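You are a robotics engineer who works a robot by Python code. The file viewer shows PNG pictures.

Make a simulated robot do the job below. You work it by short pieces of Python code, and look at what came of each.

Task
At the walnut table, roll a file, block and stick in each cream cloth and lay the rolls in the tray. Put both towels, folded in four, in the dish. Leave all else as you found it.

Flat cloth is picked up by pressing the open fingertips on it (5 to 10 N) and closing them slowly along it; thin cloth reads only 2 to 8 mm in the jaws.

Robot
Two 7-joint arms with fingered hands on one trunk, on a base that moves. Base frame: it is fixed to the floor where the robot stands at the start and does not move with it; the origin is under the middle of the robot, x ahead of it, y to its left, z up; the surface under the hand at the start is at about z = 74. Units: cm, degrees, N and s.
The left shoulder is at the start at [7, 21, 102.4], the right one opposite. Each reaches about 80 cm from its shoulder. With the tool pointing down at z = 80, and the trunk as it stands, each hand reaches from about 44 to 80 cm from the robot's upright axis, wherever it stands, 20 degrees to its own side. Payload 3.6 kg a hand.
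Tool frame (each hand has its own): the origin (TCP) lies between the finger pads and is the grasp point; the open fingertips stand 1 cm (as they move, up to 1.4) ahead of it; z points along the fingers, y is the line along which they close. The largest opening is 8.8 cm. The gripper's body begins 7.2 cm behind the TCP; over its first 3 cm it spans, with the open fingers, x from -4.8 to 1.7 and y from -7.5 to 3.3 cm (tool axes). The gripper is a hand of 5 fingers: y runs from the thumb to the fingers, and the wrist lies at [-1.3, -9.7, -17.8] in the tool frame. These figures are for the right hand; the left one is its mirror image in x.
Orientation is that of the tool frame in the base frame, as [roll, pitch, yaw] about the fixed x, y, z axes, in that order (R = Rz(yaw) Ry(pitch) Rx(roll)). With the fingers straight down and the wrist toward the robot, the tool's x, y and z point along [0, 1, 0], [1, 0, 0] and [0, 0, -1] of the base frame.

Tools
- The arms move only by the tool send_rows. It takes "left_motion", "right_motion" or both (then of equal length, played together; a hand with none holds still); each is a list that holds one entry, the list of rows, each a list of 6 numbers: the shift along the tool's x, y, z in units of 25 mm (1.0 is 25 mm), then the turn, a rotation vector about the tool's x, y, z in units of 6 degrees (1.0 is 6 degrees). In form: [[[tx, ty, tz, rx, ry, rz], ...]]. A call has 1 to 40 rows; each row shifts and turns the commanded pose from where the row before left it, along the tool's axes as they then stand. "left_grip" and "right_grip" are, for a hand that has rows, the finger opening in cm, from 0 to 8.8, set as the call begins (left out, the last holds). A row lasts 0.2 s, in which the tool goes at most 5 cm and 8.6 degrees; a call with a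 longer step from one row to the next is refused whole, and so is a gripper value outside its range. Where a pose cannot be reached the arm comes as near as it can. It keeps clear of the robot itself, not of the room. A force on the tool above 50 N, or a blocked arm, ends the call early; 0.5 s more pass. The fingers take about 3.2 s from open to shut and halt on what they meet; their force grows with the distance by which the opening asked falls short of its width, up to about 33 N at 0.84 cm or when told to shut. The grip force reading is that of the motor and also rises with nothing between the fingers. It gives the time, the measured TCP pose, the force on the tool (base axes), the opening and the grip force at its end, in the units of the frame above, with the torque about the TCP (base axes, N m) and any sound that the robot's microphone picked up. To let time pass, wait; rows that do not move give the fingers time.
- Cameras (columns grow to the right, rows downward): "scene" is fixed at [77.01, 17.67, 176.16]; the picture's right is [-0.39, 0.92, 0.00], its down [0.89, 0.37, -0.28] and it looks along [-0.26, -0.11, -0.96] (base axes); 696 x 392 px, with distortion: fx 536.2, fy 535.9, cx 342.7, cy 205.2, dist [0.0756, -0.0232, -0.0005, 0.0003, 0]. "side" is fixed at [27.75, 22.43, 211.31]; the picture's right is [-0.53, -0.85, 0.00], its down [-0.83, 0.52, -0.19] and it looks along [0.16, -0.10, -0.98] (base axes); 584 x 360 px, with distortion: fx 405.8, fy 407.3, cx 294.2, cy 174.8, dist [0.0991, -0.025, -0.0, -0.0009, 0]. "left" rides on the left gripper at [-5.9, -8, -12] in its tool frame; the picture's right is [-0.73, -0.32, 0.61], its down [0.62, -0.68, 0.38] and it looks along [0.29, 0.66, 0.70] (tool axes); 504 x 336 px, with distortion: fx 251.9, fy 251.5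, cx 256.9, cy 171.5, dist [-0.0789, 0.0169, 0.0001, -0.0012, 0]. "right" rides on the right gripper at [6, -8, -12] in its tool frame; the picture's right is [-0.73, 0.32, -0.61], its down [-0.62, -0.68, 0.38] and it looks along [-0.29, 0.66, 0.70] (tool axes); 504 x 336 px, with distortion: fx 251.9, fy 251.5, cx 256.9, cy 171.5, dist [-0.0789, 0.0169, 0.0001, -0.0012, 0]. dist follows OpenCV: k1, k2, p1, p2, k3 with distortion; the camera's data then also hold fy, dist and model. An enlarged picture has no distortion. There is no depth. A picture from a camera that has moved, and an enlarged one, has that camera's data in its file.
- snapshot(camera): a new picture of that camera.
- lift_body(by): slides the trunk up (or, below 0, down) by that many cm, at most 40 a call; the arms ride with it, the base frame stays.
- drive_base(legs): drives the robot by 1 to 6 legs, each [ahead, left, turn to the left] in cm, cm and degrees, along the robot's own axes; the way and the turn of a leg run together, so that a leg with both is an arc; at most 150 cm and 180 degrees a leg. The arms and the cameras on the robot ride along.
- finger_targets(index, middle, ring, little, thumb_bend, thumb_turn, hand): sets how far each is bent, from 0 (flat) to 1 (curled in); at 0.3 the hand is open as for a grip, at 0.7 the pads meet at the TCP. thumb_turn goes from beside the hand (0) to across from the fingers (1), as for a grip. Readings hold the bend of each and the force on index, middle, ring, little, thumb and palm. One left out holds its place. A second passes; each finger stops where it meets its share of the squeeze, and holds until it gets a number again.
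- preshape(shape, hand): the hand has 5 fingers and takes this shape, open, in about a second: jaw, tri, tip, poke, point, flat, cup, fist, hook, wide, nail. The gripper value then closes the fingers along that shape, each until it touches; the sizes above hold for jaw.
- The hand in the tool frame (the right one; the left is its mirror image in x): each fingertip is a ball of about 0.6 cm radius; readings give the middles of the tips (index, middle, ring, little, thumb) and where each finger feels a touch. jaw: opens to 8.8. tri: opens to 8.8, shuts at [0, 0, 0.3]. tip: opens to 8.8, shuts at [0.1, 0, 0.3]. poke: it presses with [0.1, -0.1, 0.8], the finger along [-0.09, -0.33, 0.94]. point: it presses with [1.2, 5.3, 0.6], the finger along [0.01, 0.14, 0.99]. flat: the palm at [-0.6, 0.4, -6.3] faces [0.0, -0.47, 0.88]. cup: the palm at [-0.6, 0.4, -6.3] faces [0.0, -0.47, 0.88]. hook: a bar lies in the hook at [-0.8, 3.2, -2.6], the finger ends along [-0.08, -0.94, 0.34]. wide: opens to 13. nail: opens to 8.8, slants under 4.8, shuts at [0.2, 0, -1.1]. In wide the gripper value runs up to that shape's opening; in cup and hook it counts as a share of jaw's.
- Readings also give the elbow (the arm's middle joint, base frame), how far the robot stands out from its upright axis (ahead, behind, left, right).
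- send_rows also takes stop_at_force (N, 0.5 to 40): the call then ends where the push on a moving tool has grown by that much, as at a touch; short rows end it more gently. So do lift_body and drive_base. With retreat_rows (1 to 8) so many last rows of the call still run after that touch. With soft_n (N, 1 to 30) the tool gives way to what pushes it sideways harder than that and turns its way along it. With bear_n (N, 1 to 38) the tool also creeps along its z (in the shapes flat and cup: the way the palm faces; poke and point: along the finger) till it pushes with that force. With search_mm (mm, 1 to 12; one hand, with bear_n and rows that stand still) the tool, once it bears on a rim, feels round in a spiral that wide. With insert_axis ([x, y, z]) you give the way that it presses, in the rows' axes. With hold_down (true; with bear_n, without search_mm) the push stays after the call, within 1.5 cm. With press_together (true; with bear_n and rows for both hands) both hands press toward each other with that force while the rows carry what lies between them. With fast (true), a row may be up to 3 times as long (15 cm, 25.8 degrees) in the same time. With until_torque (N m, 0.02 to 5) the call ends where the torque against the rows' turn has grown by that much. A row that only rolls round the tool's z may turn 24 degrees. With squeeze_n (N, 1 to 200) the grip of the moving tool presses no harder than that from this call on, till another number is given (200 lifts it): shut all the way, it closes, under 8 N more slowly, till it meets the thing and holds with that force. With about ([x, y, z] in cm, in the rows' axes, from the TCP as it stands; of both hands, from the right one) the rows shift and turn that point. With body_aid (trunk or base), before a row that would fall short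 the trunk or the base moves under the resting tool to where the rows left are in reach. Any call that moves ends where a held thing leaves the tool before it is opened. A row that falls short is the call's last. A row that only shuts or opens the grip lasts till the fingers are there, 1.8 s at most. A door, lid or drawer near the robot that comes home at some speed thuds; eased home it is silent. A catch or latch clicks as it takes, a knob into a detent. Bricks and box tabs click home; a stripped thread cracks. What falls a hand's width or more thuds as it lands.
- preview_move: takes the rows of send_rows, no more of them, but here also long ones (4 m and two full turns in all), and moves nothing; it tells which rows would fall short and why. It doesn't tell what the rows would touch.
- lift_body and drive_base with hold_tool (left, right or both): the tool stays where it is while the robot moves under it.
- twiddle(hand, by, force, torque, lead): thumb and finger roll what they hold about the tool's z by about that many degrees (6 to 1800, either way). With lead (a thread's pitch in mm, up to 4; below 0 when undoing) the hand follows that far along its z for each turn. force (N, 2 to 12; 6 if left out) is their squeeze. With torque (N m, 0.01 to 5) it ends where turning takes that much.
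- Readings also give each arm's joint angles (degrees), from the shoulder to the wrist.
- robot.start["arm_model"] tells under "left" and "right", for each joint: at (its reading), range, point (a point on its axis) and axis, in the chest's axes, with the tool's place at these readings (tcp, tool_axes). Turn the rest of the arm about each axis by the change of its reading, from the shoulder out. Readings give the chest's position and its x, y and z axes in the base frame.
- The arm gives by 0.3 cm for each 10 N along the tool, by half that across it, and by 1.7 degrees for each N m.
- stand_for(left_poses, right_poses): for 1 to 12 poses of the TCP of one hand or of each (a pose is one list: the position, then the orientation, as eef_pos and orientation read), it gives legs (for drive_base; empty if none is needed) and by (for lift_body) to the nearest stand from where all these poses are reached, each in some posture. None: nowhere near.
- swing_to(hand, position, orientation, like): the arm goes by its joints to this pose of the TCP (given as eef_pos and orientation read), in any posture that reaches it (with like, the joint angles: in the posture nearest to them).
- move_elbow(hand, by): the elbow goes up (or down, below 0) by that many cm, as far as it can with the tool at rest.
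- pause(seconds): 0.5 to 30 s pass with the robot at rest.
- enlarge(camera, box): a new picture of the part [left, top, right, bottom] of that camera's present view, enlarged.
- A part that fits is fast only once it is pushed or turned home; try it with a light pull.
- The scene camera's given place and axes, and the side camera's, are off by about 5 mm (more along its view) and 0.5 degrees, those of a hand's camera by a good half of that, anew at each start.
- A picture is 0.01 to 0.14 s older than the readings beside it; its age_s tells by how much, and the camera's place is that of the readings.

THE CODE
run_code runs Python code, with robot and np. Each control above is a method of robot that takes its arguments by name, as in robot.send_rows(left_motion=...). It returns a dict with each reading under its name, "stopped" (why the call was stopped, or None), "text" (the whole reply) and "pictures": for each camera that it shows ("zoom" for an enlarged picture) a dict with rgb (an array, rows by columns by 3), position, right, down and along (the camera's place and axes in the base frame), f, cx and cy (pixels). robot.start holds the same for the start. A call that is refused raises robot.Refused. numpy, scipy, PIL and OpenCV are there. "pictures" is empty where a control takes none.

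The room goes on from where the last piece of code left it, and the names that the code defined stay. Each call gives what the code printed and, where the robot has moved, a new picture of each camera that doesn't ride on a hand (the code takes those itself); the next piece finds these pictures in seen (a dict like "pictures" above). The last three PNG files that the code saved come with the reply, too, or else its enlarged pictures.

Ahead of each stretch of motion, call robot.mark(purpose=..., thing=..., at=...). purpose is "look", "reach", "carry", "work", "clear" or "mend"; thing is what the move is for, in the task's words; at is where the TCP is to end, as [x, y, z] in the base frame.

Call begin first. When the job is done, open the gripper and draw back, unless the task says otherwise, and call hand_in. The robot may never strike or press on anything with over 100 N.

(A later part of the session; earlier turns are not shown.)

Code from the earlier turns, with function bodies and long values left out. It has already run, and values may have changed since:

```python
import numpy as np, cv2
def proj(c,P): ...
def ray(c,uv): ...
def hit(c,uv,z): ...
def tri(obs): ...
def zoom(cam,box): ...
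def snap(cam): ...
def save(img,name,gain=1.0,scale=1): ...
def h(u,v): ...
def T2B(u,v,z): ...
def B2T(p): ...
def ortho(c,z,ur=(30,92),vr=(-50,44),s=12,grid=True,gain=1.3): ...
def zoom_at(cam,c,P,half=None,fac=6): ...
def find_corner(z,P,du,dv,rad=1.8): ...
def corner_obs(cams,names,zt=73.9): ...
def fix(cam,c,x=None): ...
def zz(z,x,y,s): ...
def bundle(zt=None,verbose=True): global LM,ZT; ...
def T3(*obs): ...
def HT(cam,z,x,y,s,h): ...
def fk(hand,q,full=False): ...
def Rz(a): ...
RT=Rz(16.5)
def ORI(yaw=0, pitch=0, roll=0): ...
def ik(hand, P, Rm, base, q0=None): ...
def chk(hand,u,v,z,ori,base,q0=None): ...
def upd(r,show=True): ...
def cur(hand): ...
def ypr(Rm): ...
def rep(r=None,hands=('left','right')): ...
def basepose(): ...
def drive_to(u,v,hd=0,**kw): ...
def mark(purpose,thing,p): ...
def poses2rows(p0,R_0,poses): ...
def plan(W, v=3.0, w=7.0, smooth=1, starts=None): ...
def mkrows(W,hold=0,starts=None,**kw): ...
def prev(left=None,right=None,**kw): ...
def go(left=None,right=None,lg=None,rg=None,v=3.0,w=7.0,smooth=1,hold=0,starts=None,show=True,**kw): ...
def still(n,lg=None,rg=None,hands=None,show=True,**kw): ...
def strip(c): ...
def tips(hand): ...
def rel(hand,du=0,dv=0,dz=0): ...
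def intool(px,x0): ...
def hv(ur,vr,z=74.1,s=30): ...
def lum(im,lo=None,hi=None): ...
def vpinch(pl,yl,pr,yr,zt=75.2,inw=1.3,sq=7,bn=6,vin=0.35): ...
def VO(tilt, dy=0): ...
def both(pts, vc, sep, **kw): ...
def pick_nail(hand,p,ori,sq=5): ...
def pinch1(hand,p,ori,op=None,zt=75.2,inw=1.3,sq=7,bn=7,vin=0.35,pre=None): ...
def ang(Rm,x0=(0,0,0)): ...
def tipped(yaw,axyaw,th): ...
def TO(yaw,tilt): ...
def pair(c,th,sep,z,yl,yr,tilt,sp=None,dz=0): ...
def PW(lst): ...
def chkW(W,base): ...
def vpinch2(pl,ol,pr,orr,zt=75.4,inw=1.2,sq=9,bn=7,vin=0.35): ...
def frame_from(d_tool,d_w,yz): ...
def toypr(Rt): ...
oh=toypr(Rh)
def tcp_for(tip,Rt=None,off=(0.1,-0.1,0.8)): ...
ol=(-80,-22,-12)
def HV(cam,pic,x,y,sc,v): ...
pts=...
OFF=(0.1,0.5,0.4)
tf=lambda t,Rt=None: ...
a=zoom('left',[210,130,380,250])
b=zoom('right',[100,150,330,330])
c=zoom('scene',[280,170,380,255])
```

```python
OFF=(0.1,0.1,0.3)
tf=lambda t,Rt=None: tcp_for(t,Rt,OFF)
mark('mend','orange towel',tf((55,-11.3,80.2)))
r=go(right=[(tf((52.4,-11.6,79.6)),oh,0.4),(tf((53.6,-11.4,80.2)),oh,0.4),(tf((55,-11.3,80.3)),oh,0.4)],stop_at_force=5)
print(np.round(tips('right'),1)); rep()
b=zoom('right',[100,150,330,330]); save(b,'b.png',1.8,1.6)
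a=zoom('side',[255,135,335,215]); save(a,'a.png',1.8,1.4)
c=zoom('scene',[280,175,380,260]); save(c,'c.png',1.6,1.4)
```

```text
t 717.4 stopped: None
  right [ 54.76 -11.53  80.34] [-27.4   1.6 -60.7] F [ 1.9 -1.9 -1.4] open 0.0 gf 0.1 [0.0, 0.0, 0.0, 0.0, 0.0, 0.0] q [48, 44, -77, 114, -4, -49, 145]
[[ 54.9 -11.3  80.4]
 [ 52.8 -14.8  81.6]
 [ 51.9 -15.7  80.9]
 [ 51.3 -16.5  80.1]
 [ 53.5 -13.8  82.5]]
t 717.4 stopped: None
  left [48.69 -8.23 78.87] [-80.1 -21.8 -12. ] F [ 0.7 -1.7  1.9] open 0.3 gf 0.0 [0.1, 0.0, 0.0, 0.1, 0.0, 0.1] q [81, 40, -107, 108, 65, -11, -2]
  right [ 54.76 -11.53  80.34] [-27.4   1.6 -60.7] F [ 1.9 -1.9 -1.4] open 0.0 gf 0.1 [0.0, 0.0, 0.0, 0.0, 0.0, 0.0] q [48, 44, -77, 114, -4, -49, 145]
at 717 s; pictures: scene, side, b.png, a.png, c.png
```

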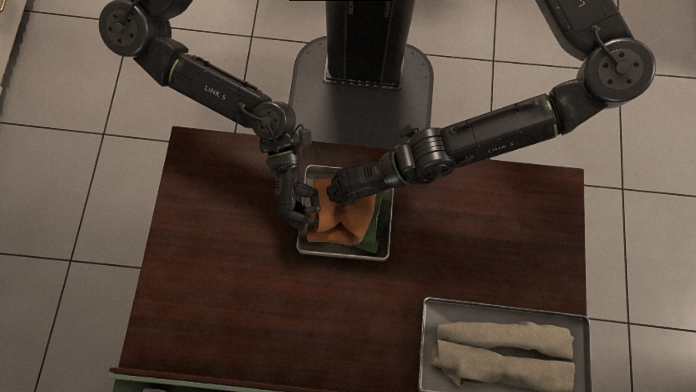

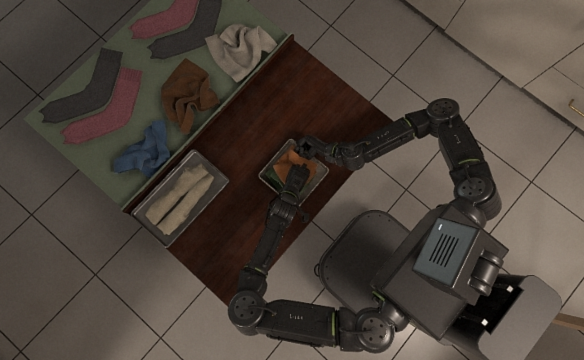

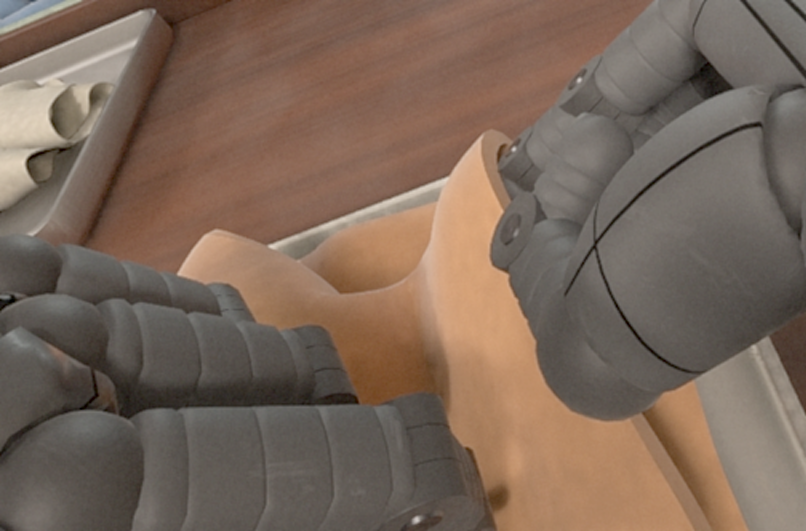

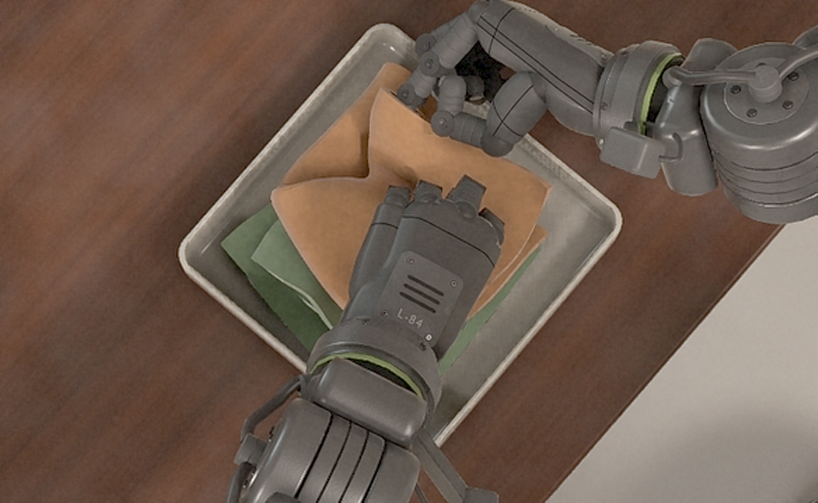

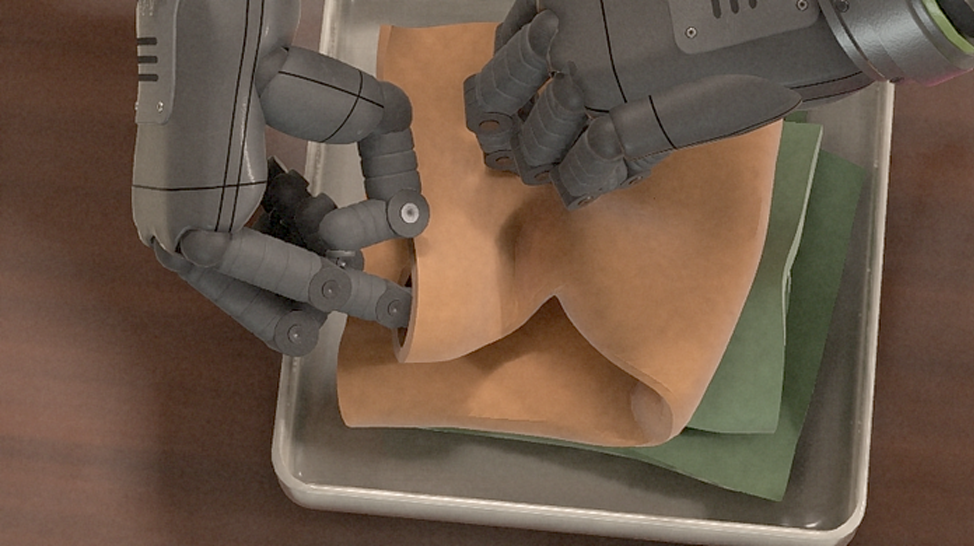

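```python
mark('mend','orange towel',tf((57.6,-9.6,80.2)))
r=go(right=[(tf((55.6,-10.2,80.1)),oh,0.4),(tf((56.6,-9.7,80.1)),oh,0.4),(tf((57.6,-9.5,80.2)),oh,0.4)],stop_at_force=5)
print(np.round(tips('right'),1)); rep()
b=zoom('right',[100,150,330,330]); save(b,'b.png',1.8,1.6)
a=zoom('side',[255,135,335,215]); save(a,'a.png',1.8,1.4)
c=zoom('scene',[280,180,380,265]); save(c,'c.png',1.6,1.4)
```

```text
t 720.0 stopped: None
  right [57.28 -9.69 80.23] [-27.3   1.7 -60.7] F [-0.4 -2.3 -1.7] open 0.0 gf 0.0 [0.1, 0.0, 0.1, 0.0, 0.1, 0.0] q [51, 39, -78, 108, -3, -48, 144]
[[ 57.4  -9.4  80.3]
 [ 55.3 -13.   81.5]
 [ 54.4 -13.9  80.8]
 [ 53.8 -14.7  80. ]
 [ 55.9 -12.1  82.3]]
t 720.0 stopped: None
  left [48.73 -8.21 78.89] [-80.1 -21.9 -12.1] F [ 2.2 -1.3  2.6] open 0.18 gf 0.0 [0.0, 0.1, 0.1, 0.0, 0.1, 0.0] q [81, 40, -107, 108, 65, -10, -2]
  right [57.28 -9.69 80.23] [-27.3   1.7 -60.7] F [-0.4 -2.3 -1.7] open 0.0 gf 0.0 [0.1, 0.0, 0.1, 0.0, 0.1, 0.0] q [51, 39, -78, 108, -3, -48, 144]
at 721 s; pictures: scene, side, b.png, a.png, c.png
```

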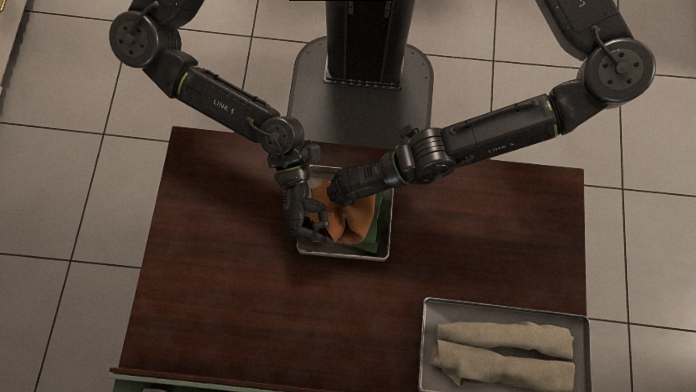

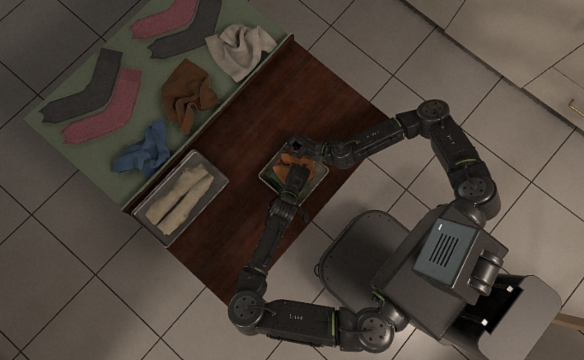

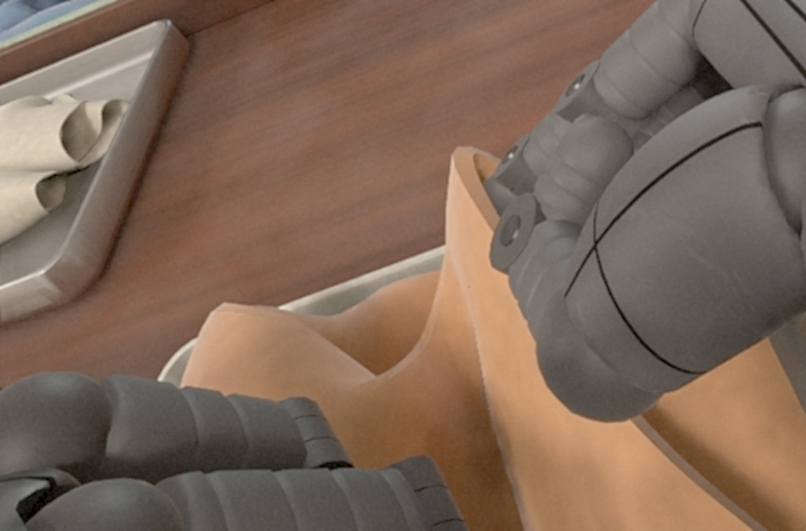

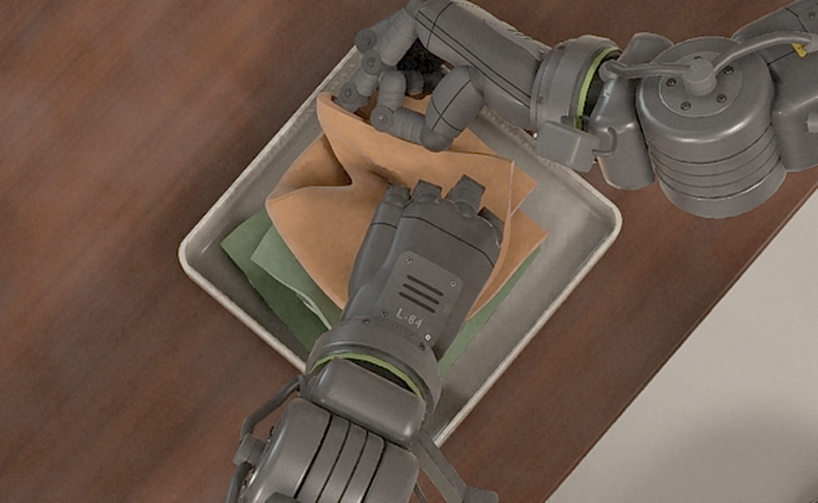

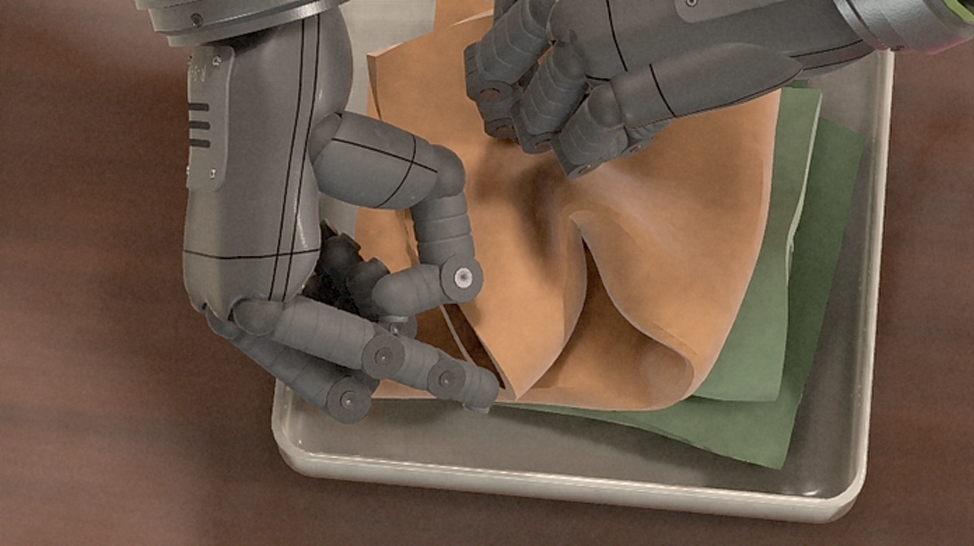

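```python
c=zoom('scene',[310,215,360,255]); save(c,'c.png',2.0,1.5)
a=zoom('side',[272,140,304,170]); save(a,'a.png',2.0,1.5)
b=zoom('left',[150,130,400,330]); save(b,'b.png',1.8,1.8)
```

```text
at 721 s; pictures: c.png, a.png, b.png
```

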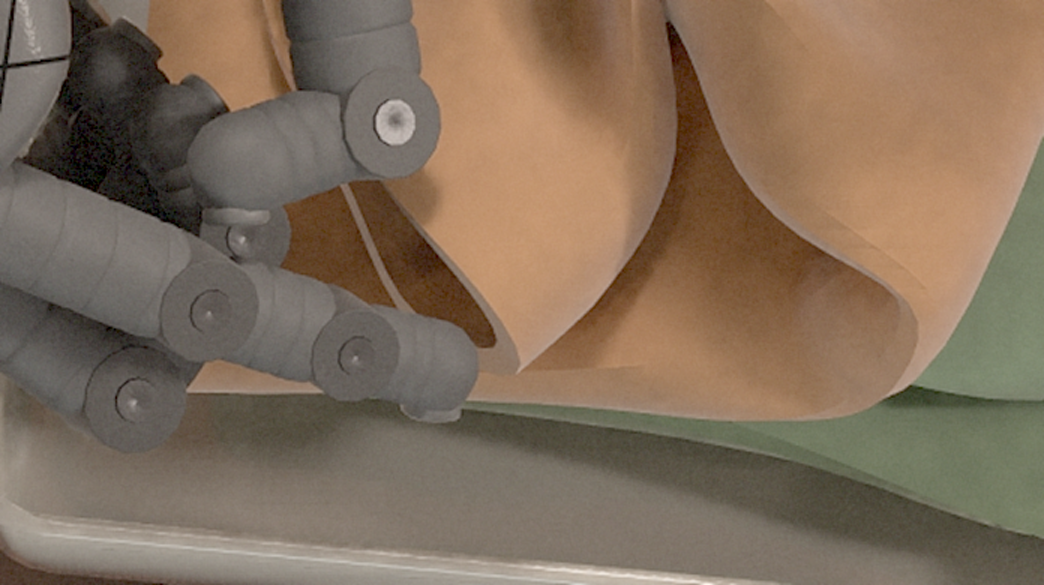

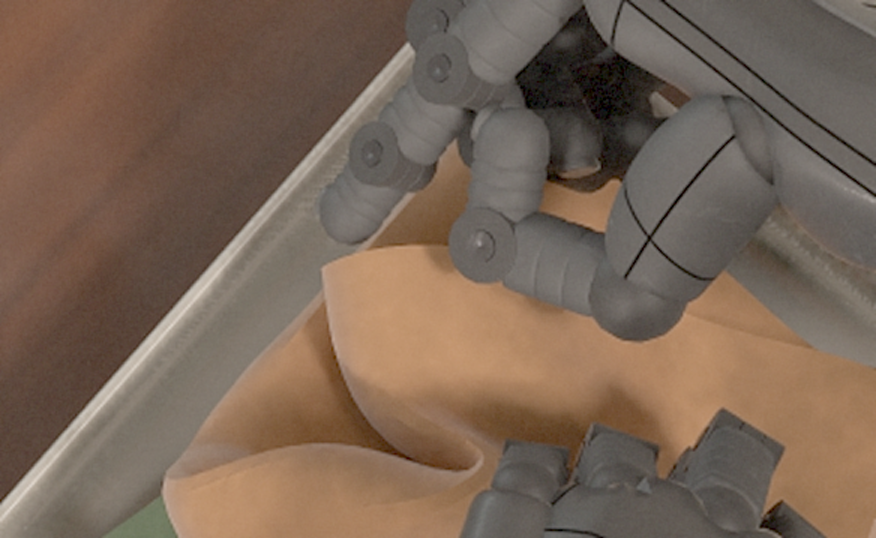

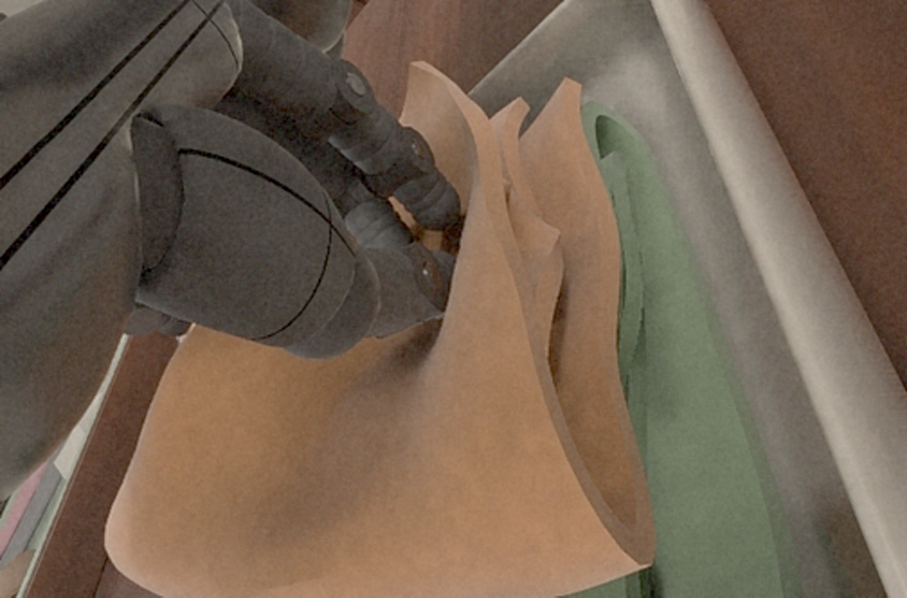

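```python
print('corner',T3(('scene',c,520,372,1.5),('side',a,323,267,1.5)))
print('notch',T3(('scene',c,666,18,1.5),('side',a,480,465,1.5)))
print('tip',T3(('scene',c,440,362,1.5),('side',a,348,212,1.5)), np.round(tips('right')[0],1))
print('loop',T3(('scene',c,935,350,1.5),('side',a,168,482,1.5)))
b=zoom('right',[130,170,290,310]); save(b,'b.png',1.8,2)
```

```text
corner (array([57.36, -8.4 , 79.59]), [2.1, 1.2])
notch (array([52.66, -7.24, 80.2 ]), [11.4, 7.7])
tip (array([57.54, -9.36, 80.44]), [1.0, 0.6]) [57.4 -9.4 80.3]
loop (array([56.66, -3.31, 80.45]), [5.6, 3.6])
at 721 s; pictures: b.png
```

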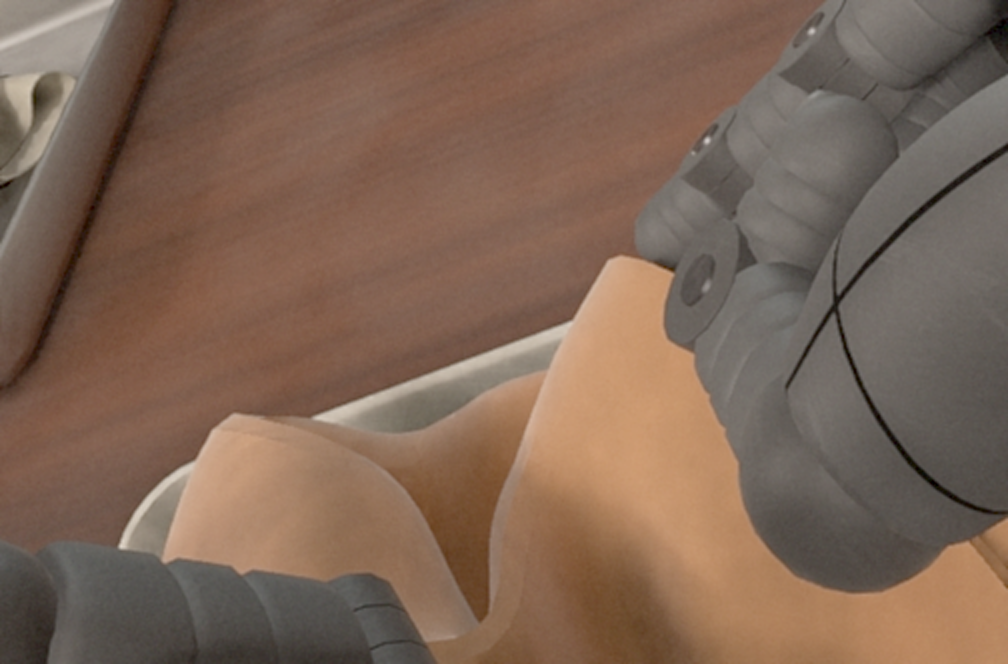

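```python
mark('mend','orange towel',tf((57.6,-13,81.8)))
r=go(right=[(tf((57.6,-11.5,80.6)),oh,0.6),(tf((57.6,-13.2,82.0)),oh,0.8)])
b=zoom('right',[100,150,330,330]); save(b,'b.png',1.8,1.6)
a=zoom('side',[255,135,335,215]); save(a,'a.png',1.8,1.4)
c=zoom('scene',[280,180,380,265]); save(c,'c.png',1.6,1.4)
```

```text
t 723.6 stopped: None
  right [ 57.46 -13.46  82.14] [-27.4   1.6 -60.7] F [ 3.4 -2.3 -0.4] open 0.0 gf 0.1 [0.0, 0.1, 0.1, 0.0, 0.1, 0.0] q [52, 46, -76, 111, 2, -45, 142]
at 724 s; pictures: scene, side, b.png, a.png, c.png
```

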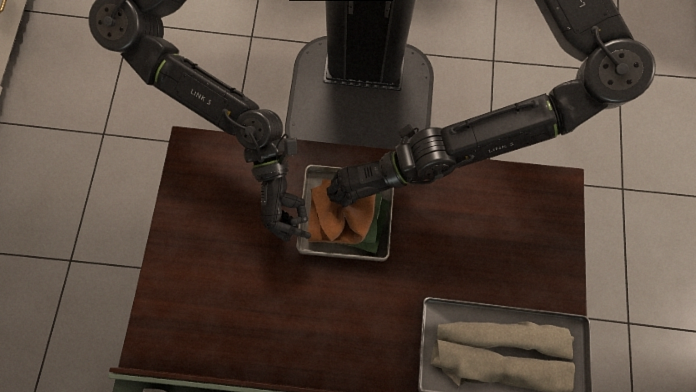

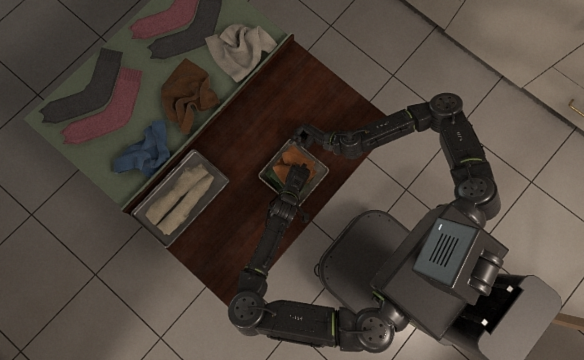

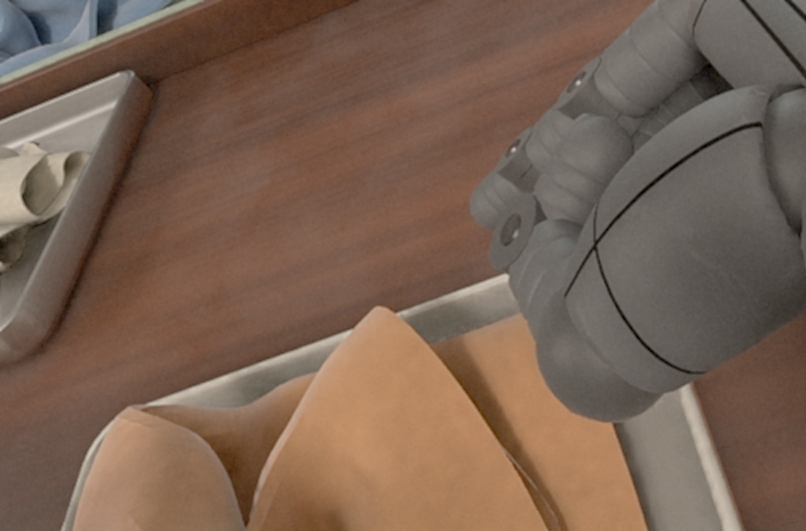

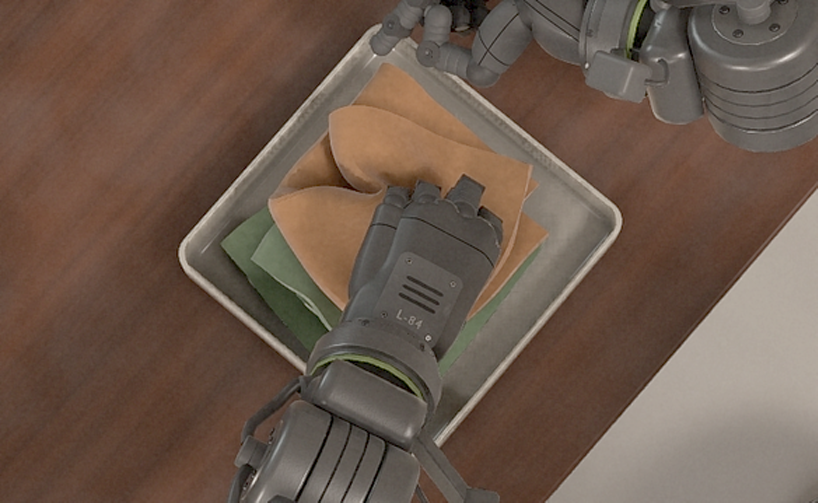

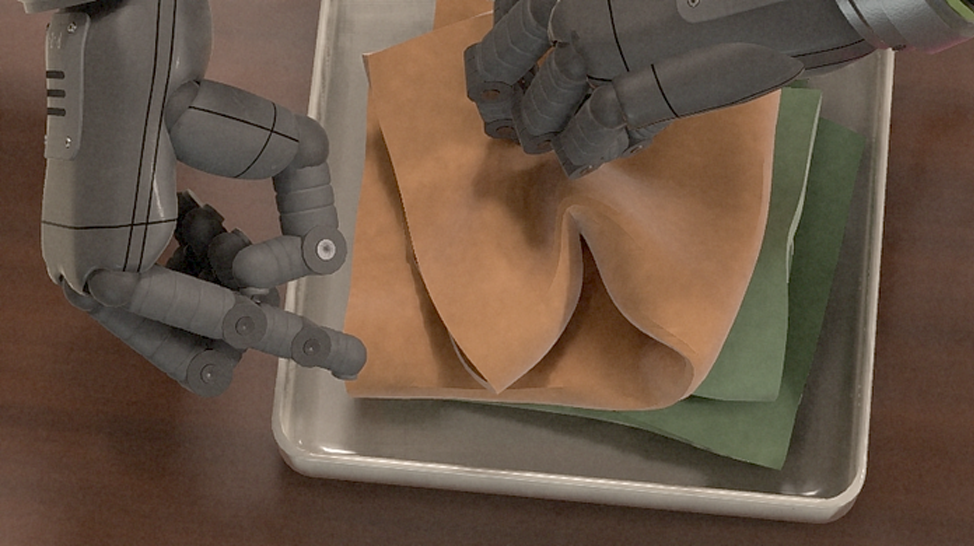

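```python
mark('mend','orange towel',(47.5,-5.5,83.5))
r=go(left=[((48.6,-8.0,81),ol,0.7),((47.5,-5.5,83.5),ol,1.2)])
b=zoom('right',[60,190,330,336]); save(b,'b.png',1.8,1.8)
a=zoom('side',[255,135,335,215]); save(a,'a.png',1.8,1.4)
c=zoom('scene',[290,175,390,260]); save(c,'c.png',1.6,1.4)
```

```text
t 726.3 stopped: None
  left [47.46 -5.5  83.5 ] [-80.4 -21.8 -12.4] F [ 0.4 -0.5 -0.9] open 0.26 gf 0.0 [0.0, 0.1, 0.1, 0.1, 0.0, 0.1] q [91, 47, -111, 116, 74, -11, -6]
at 726 s; pictures: scene, side, b.png, a.png, c.png
```

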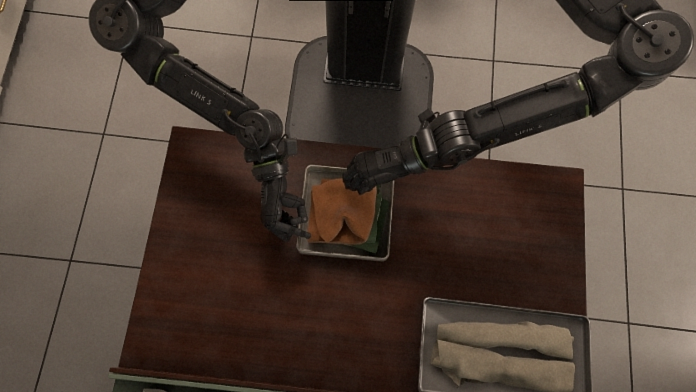

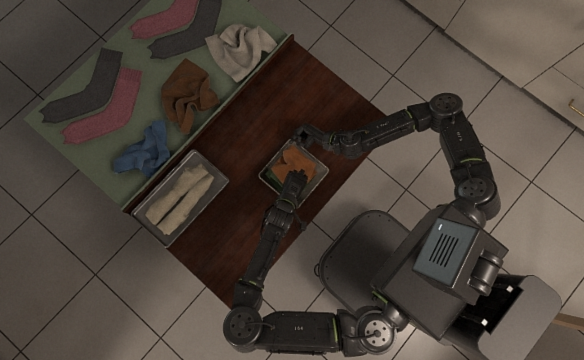

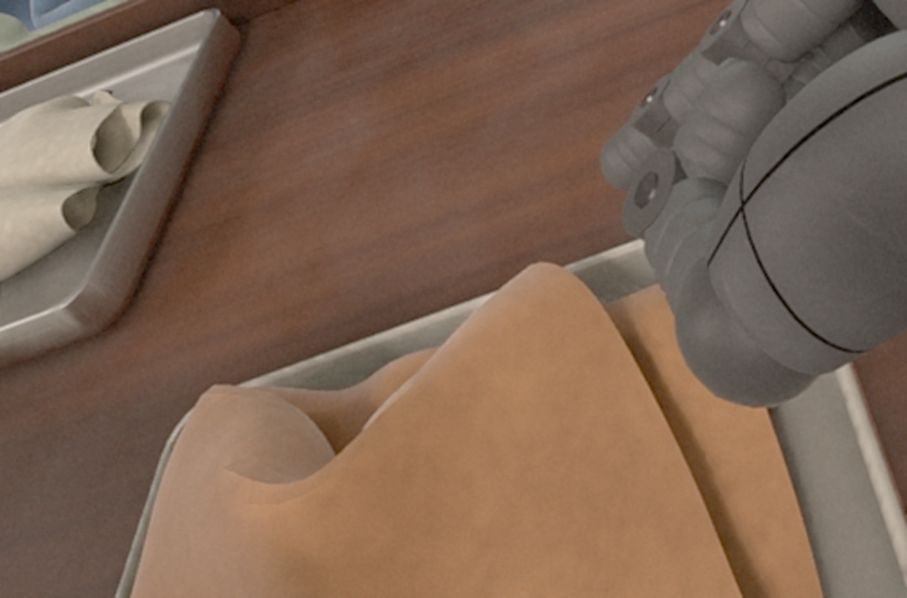

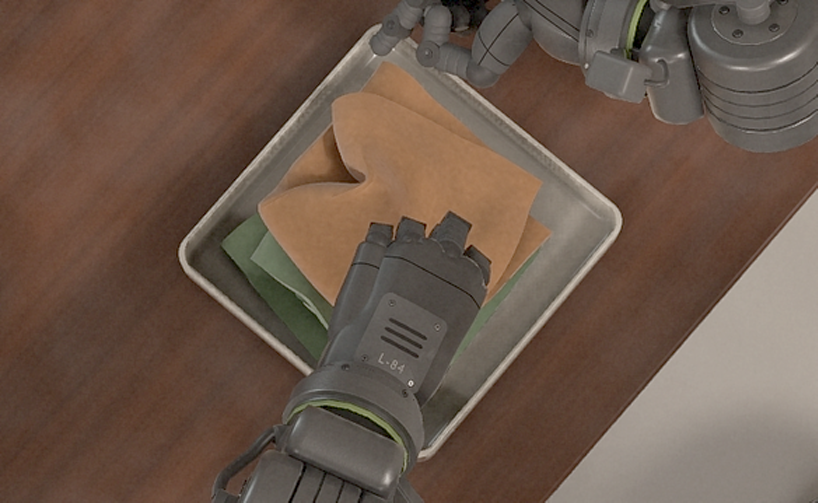

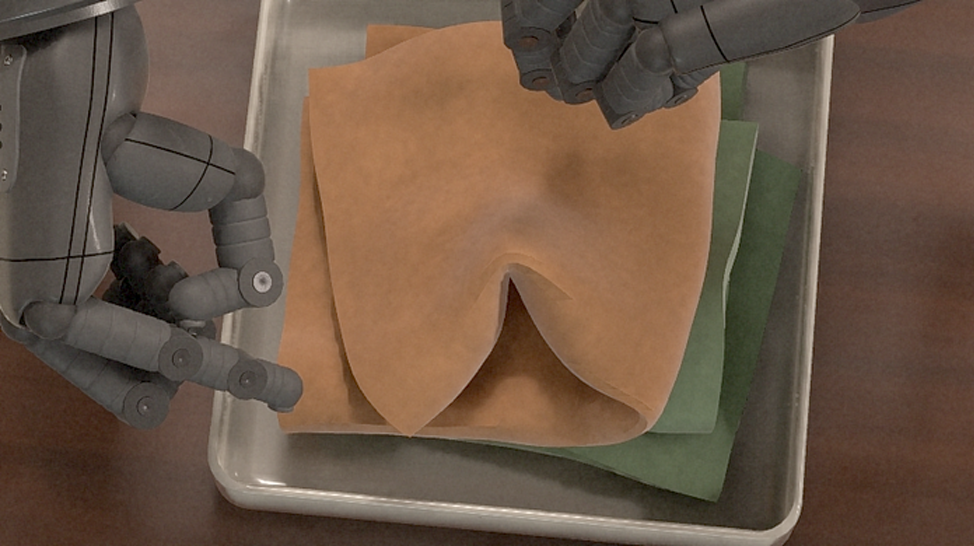

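```python
c=zoom('scene',[322,212,376,252]); save(c,'c.png',2.0,1.5)
a=zoom('side',[272,144,302,170]); save(a,'a.png',2.0,1.5)
b=zoom('right',[90,250,250,336]); save(b,'b.png',2.0,2)
```

```text
at 726 s; pictures: c.png, a.png, b.png
```

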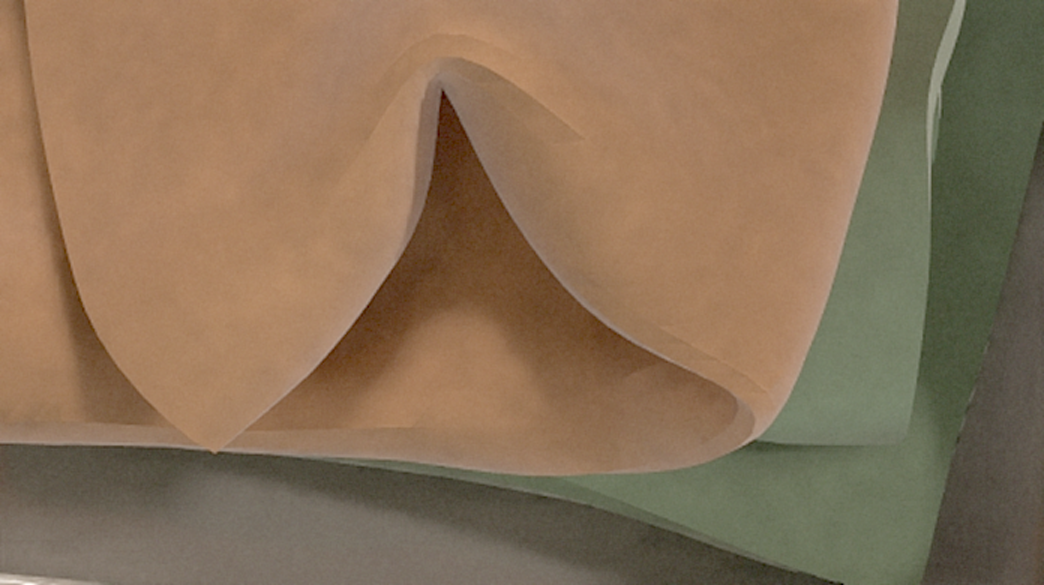

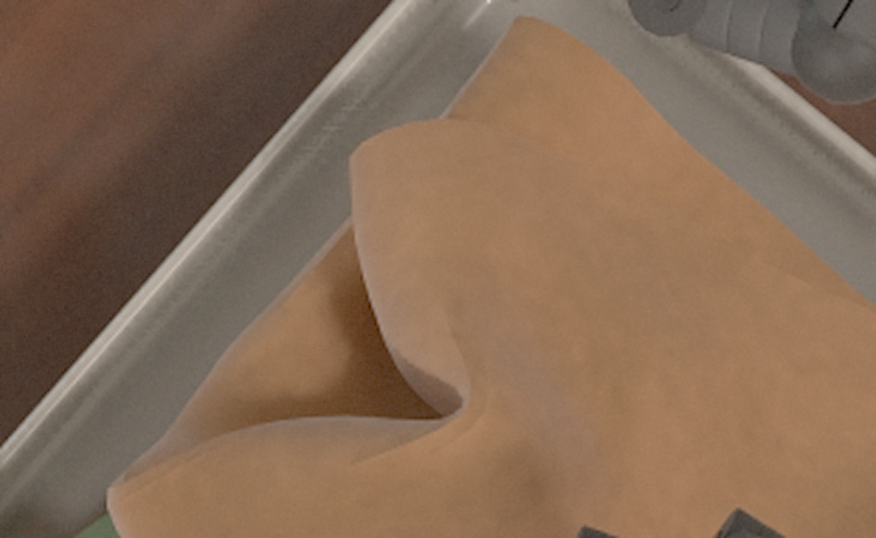

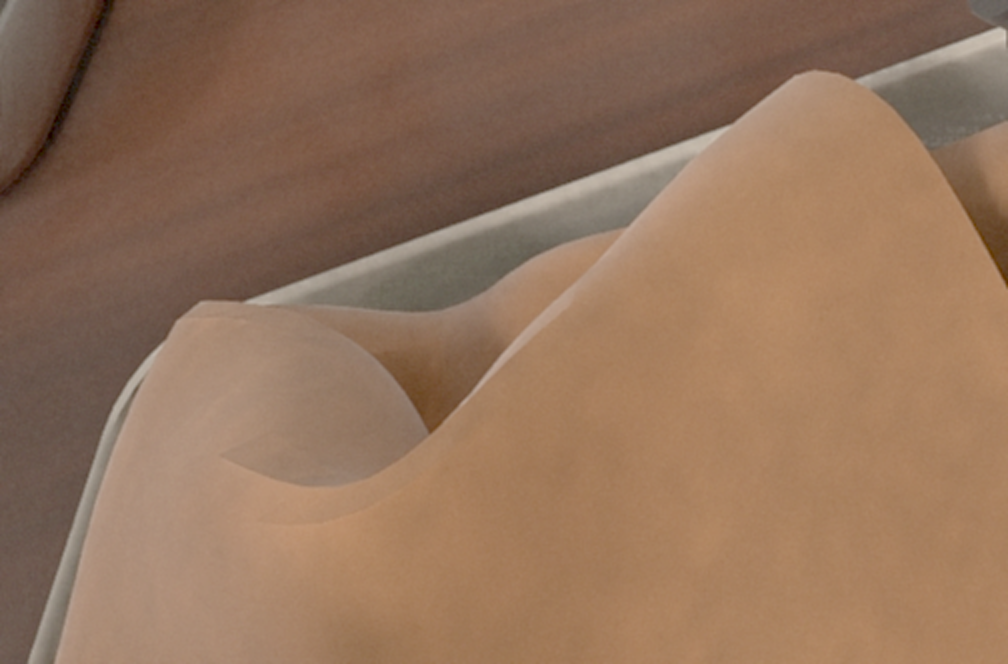

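```python
def curve_x(cam1,p1,pt,s1,cam2,p2,poly,s2):
    poly=np.array(poly,float);best=None
    for i in range(len(poly)-1):
        for t in np.linspace(0,1,12):
            q=poly[i]*(1-t)+poly[i+1]*t
            X,e=T3((cam1,p1,pt[0],pt[1],s1),(cam2,p2,q[0],q[1],s2))
            if best is None or sum(e)<best[0]: best=(sum(e),X)
    return np.round(best[1],1),round(best[0],1)
polyS=[(112,488),(165,462),(230,435),(290,418),(360,417),(440,418)]
polyR=[(200,302),(290,308),(340,335),(390,375),(428,432)]
for pt in [(730,392),(660,355),(590,310),(530,240),(480,160)]:
    print(pt,curve_x('scene',c,pt,1.5,'side',a,polyS,1.5),curve_x('scene',c,pt,1.5,'right',b,polyR,2))
print('ridge',T3(('scene',c,448,58,1.5),('side',a,468,408,1.5),('right',b,350,484,2)))
print('crease end',T3(('scene',c,585,140,1.5),('side',a,352,463,1.5),('right',b,222,456,2)))
print('corner',T3(('scene',c,215,452,1.5),('side',a,352,158,1.5),('right',b,810,72,2)))
polyS2=[(112,488),(165,440),(230,350),(290,290),(350,220)]
polyR2=[(250,303),(330,308),(440,312),(480,295),(540,255),(620,228)]
for pt in [(680,465),(560,474),(450,466),(330,455)]:
    print(pt,curve_x('scene',c,pt,1.5,'side',a,polyS2,1.5),curve_x('scene',c,pt,1.5,'right',b,polyR2,2))
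```

```text
(730, 392) (array([56.7, -3.2, 80.6]), 0.6) (array([56.7, -3.2, 80.7]), 1.1)
(660, 355) (array([56.3, -4.2, 80.5]), 1.3) (array([56.4, -4.1, 80.8]), 1.2)
(590, 310) (array([55.8, -5.1, 80.5]), 1.5) (array([55.8, -5.1, 80.6]), 0.4)
(530, 240) (array([55.1, -5.9, 80.6]), 1.1) (array([55.2, -5.9, 81.3]), 0.4)
(480, 160) (array([54.1, -6.7, 80.8]), 2.3) (array([54.7, -6.6, 82.9]), 0.5)
ridge (array([53.27, -7.19, 82.41]), [2.7, 2.4, 1.2])
crease end (array([54.07, -5.4 , 82.09]), [1.9, 1.2, 1.1])
corner (array([57.96, -9.7 , 79.26]), [6.6, 6.2, 11.8])
(680, 465) (array([57.2, -3.7, 78.4]), 1.0) (array([57.3, -3.7, 78.8]), 0.6)
(560, 474) (array([57.4, -5.2, 77.7]), 2.8) (array([57.5, -5.2, 78.2]), 1.6)
(450, 466) (array([57.4, -6.6, 77.8]), 0.6) (array([57.6, -6.6, 78.4]), 1.8)
(330, 455) (array([57.4, -8.2, 77.7]), 2.3) (array([57.4, -7.8, 79. ]), 51.5)
at 726 s; pictures: none, as the robot has not moved
```

```python
ol2=(-80,-30,-5)
Rl=RT.T@ORI(*ol2)
tl=lambda t: tuple(np.array(t,float)-Rl@np.array([-0.1,0.2,0.35]))
wl=[(tl((53.5,-3.2,84.5)),ol2,1.5),(tl((55.7,-3.7,82.6)),ol2,1.0)]
print(prev(left=wl+[(tl((55.7,-3.7,78)),ol2,1.0)])['text'][:40])
mark('mend','orange towel',tl((55.7,-3.7,78.6)))
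r=robot.preshape(shape='poke',hand='left'); upd(r,False)
r=go(left=wl,right=[(tf((57.0,-11.8,82.5)),oh,1.0),(tf((56.2,-10.0,82.2)),oh,1.0)])
r=go(left=[(tl((55.7,-3.7,77.4)),ol2,0.4)],stop_at_force=3)
print(np.round(tips('left')[0],1),np.round(tips('right')[0],1))
b=zoom('right',[60,170,330,336]); save(b,'b.png',1.8,1.8)
a=zoom('side',[255,135,335,215]); save(a,'a.png',1.8,1.4)
c=zoom('scene',[290,180,390,265]); save(c,'c.png',1.6,1.4)
```

```text
15 rows; every row is in reach
left fingertips at the last pose, as now bent (base frame): [[54.0, 11.5, 78.1], [55.3, 12.2, 78.3], [54.6, 15.9, 81.9], [55.3, 16.7, 82.4], [54.2, 13.0, 77.5]]
every row is in reach
left fingertips at
t 730.3 stopped: None
  left [55.64 -3.37 82.77] [-79.8 -30.2  -4.9] F [ 0.6 -0.6 -0.1] open 0.0 gf 0.0 [0.1, 0.1, 0.0, 0.1, 0.1, 0.0] q [66, 42, -80, 88, 131, -33, -71]
  right [ 55.99 -10.21  82.26] [-27.5   1.4 -60.3] F [ 2.6 -2.3 -1.5] open 0.0 gf 0.0 [0.0, 0.1, 0.1, 0.0, 0.0, 0.1] q [53, 41, -78, 114, 0, -51, 143]
t 733.9 stopped: stopped in row 15 (left hand): the force on the tool changed by as much as was asked; the commanded pose now lies on the row's line, as far along as the tool got
  left [55.7  -3.28 78.17] [-79.8 -30.2  -4.9] F [ 0.6 -0.6  1.5] open 0.0 gf 0.0 [0.0, 0.1, 0.1, 0.1, 0.1, 0.0] q [60, 40, -79, 84, 133, -33, -78]
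[55.6 -3.6 77.9] [56.3 -9.9 82.2]
at 734 s; pictures: scene, side, b.png, a.png, c.png
```

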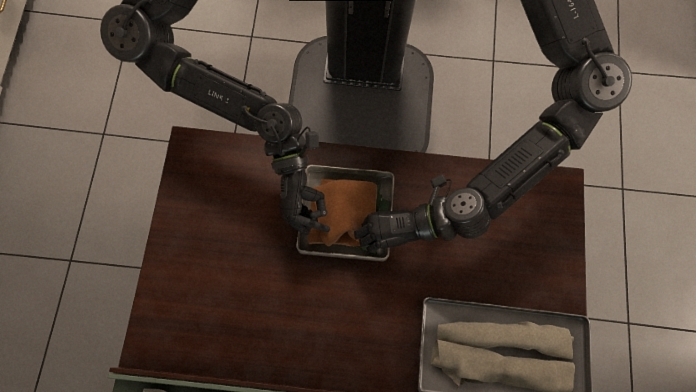

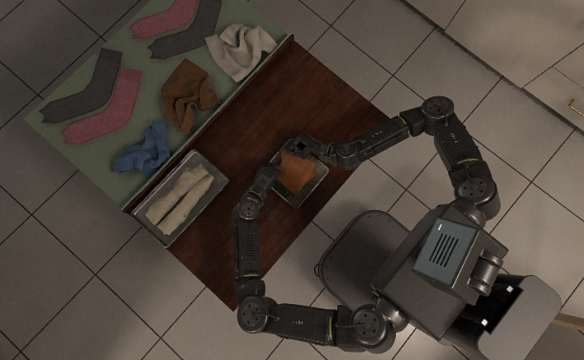

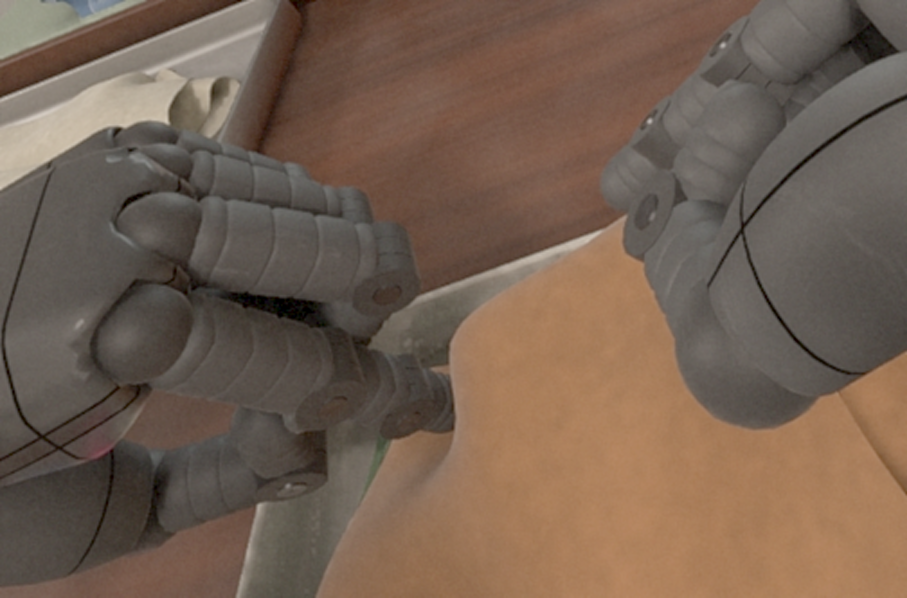

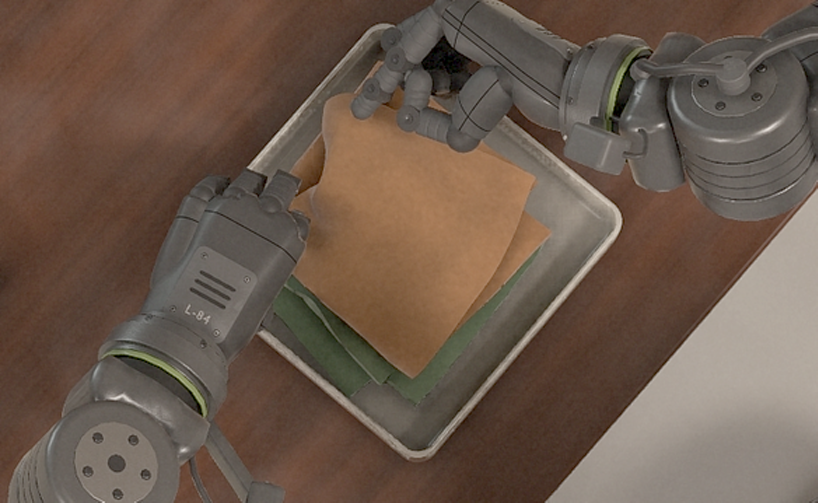

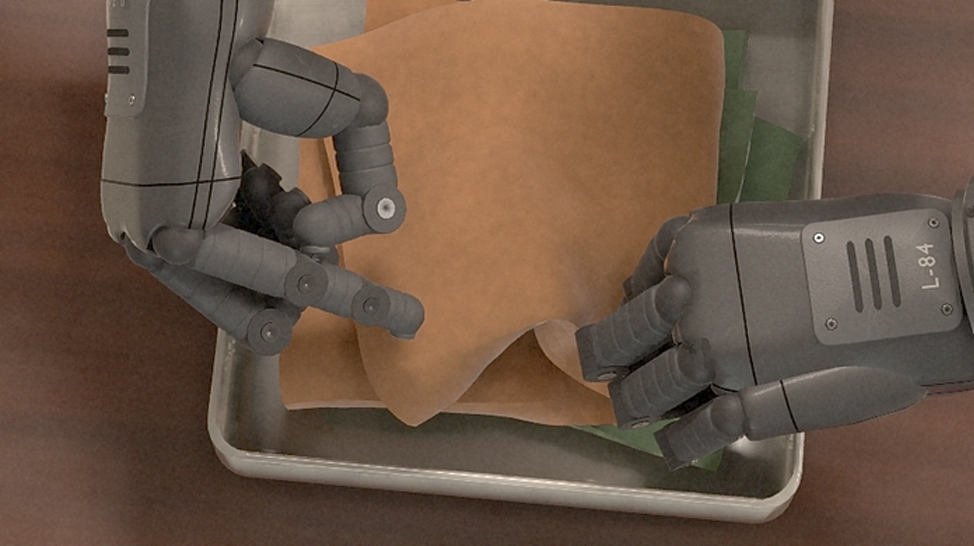

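```python
oh2=(-27,1.6,-46); Rh2=RT.T@ORI(*oh2)
wp=[(tf((56.5,-9.5,80.4),Rh2),oh2,0.6),(tf((56.6,-9.8,78.9),Rh2),oh2,0.4),(tf((56.8,-11.2,78.6),Rh2),oh2,0.3),(tf((57.0,-12.5,78.4),Rh2),oh2,0.3)]
pr=prev(right=wp)
if pr['text'].startswith('every'):
    mark('mend','orange towel',wp[-1][0])
    r=go(right=wp,stop_at_force=5)
print(np.round(tips('left')[0],1),np.round(tips('right'),1));rep()
b=zoom('right',[60,170,330,336]); save(b,'b.png',1.8,1.8)
a=zoom('side',[255,135,335,215]); save(a,'a.png',1.8,1.4)
c=zoom('scene',[290,180,390,265]); save(c,'c.png',1.6,1.4)
```

```text
19 rows; every row is in reach
right fingertips at the last pose, as now bent (base frame): [[58.2, 4.2, 78.5], [57.2, 0.6, 80.7], [56.7, -0.7, 80.3], [56.4, -1.8, 80.0], [57.6, 1.8, 81.3]]
t 738.2 stopped: None
  right [ 56.74 -12.72  78.57] [-26.9   1.3 -45.9] F [ 2.1 -2.1 -1. ] open 0.0 gf 0.1 [0.0, 0.1, 0.0, 0.0, 0.0, 0.1] q [58, 41, -83, 110, 12, -55, 131]
[55.6 -3.6 77.9] [[ 57.1 -12.4  78.4]
 [ 55.  -15.6  80.7]
 [ 54.1 -16.6  80.4]
 [ 53.4 -17.6  79.9]
 [ 55.6 -14.5  81.3]]
t 738.2 stopped: None
  left [55.71 -3.31 78.19] [-79.8 -30.2  -5. ] F [ 0.9 -1.9  1.5] open 0.0 gf 0.1 [0.1, 0.1, 0.0, 0.0, 0.1, 0.0] q [60, 40, -79, 84, 133, -33, -78]
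  right [ 56.74 -12.72  78.57] [-26.9   1.3 -45.9] F [ 2.1 -2.1 -1. ] open 0.0 gf 0.1 [0.0, 0.1, 0.0, 0.0, 0.0, 0.1] q [58, 41, -83, 110, 12, -55, 131]
at 738 s; pictures: scene, side, b.png, a.png, c.png
```

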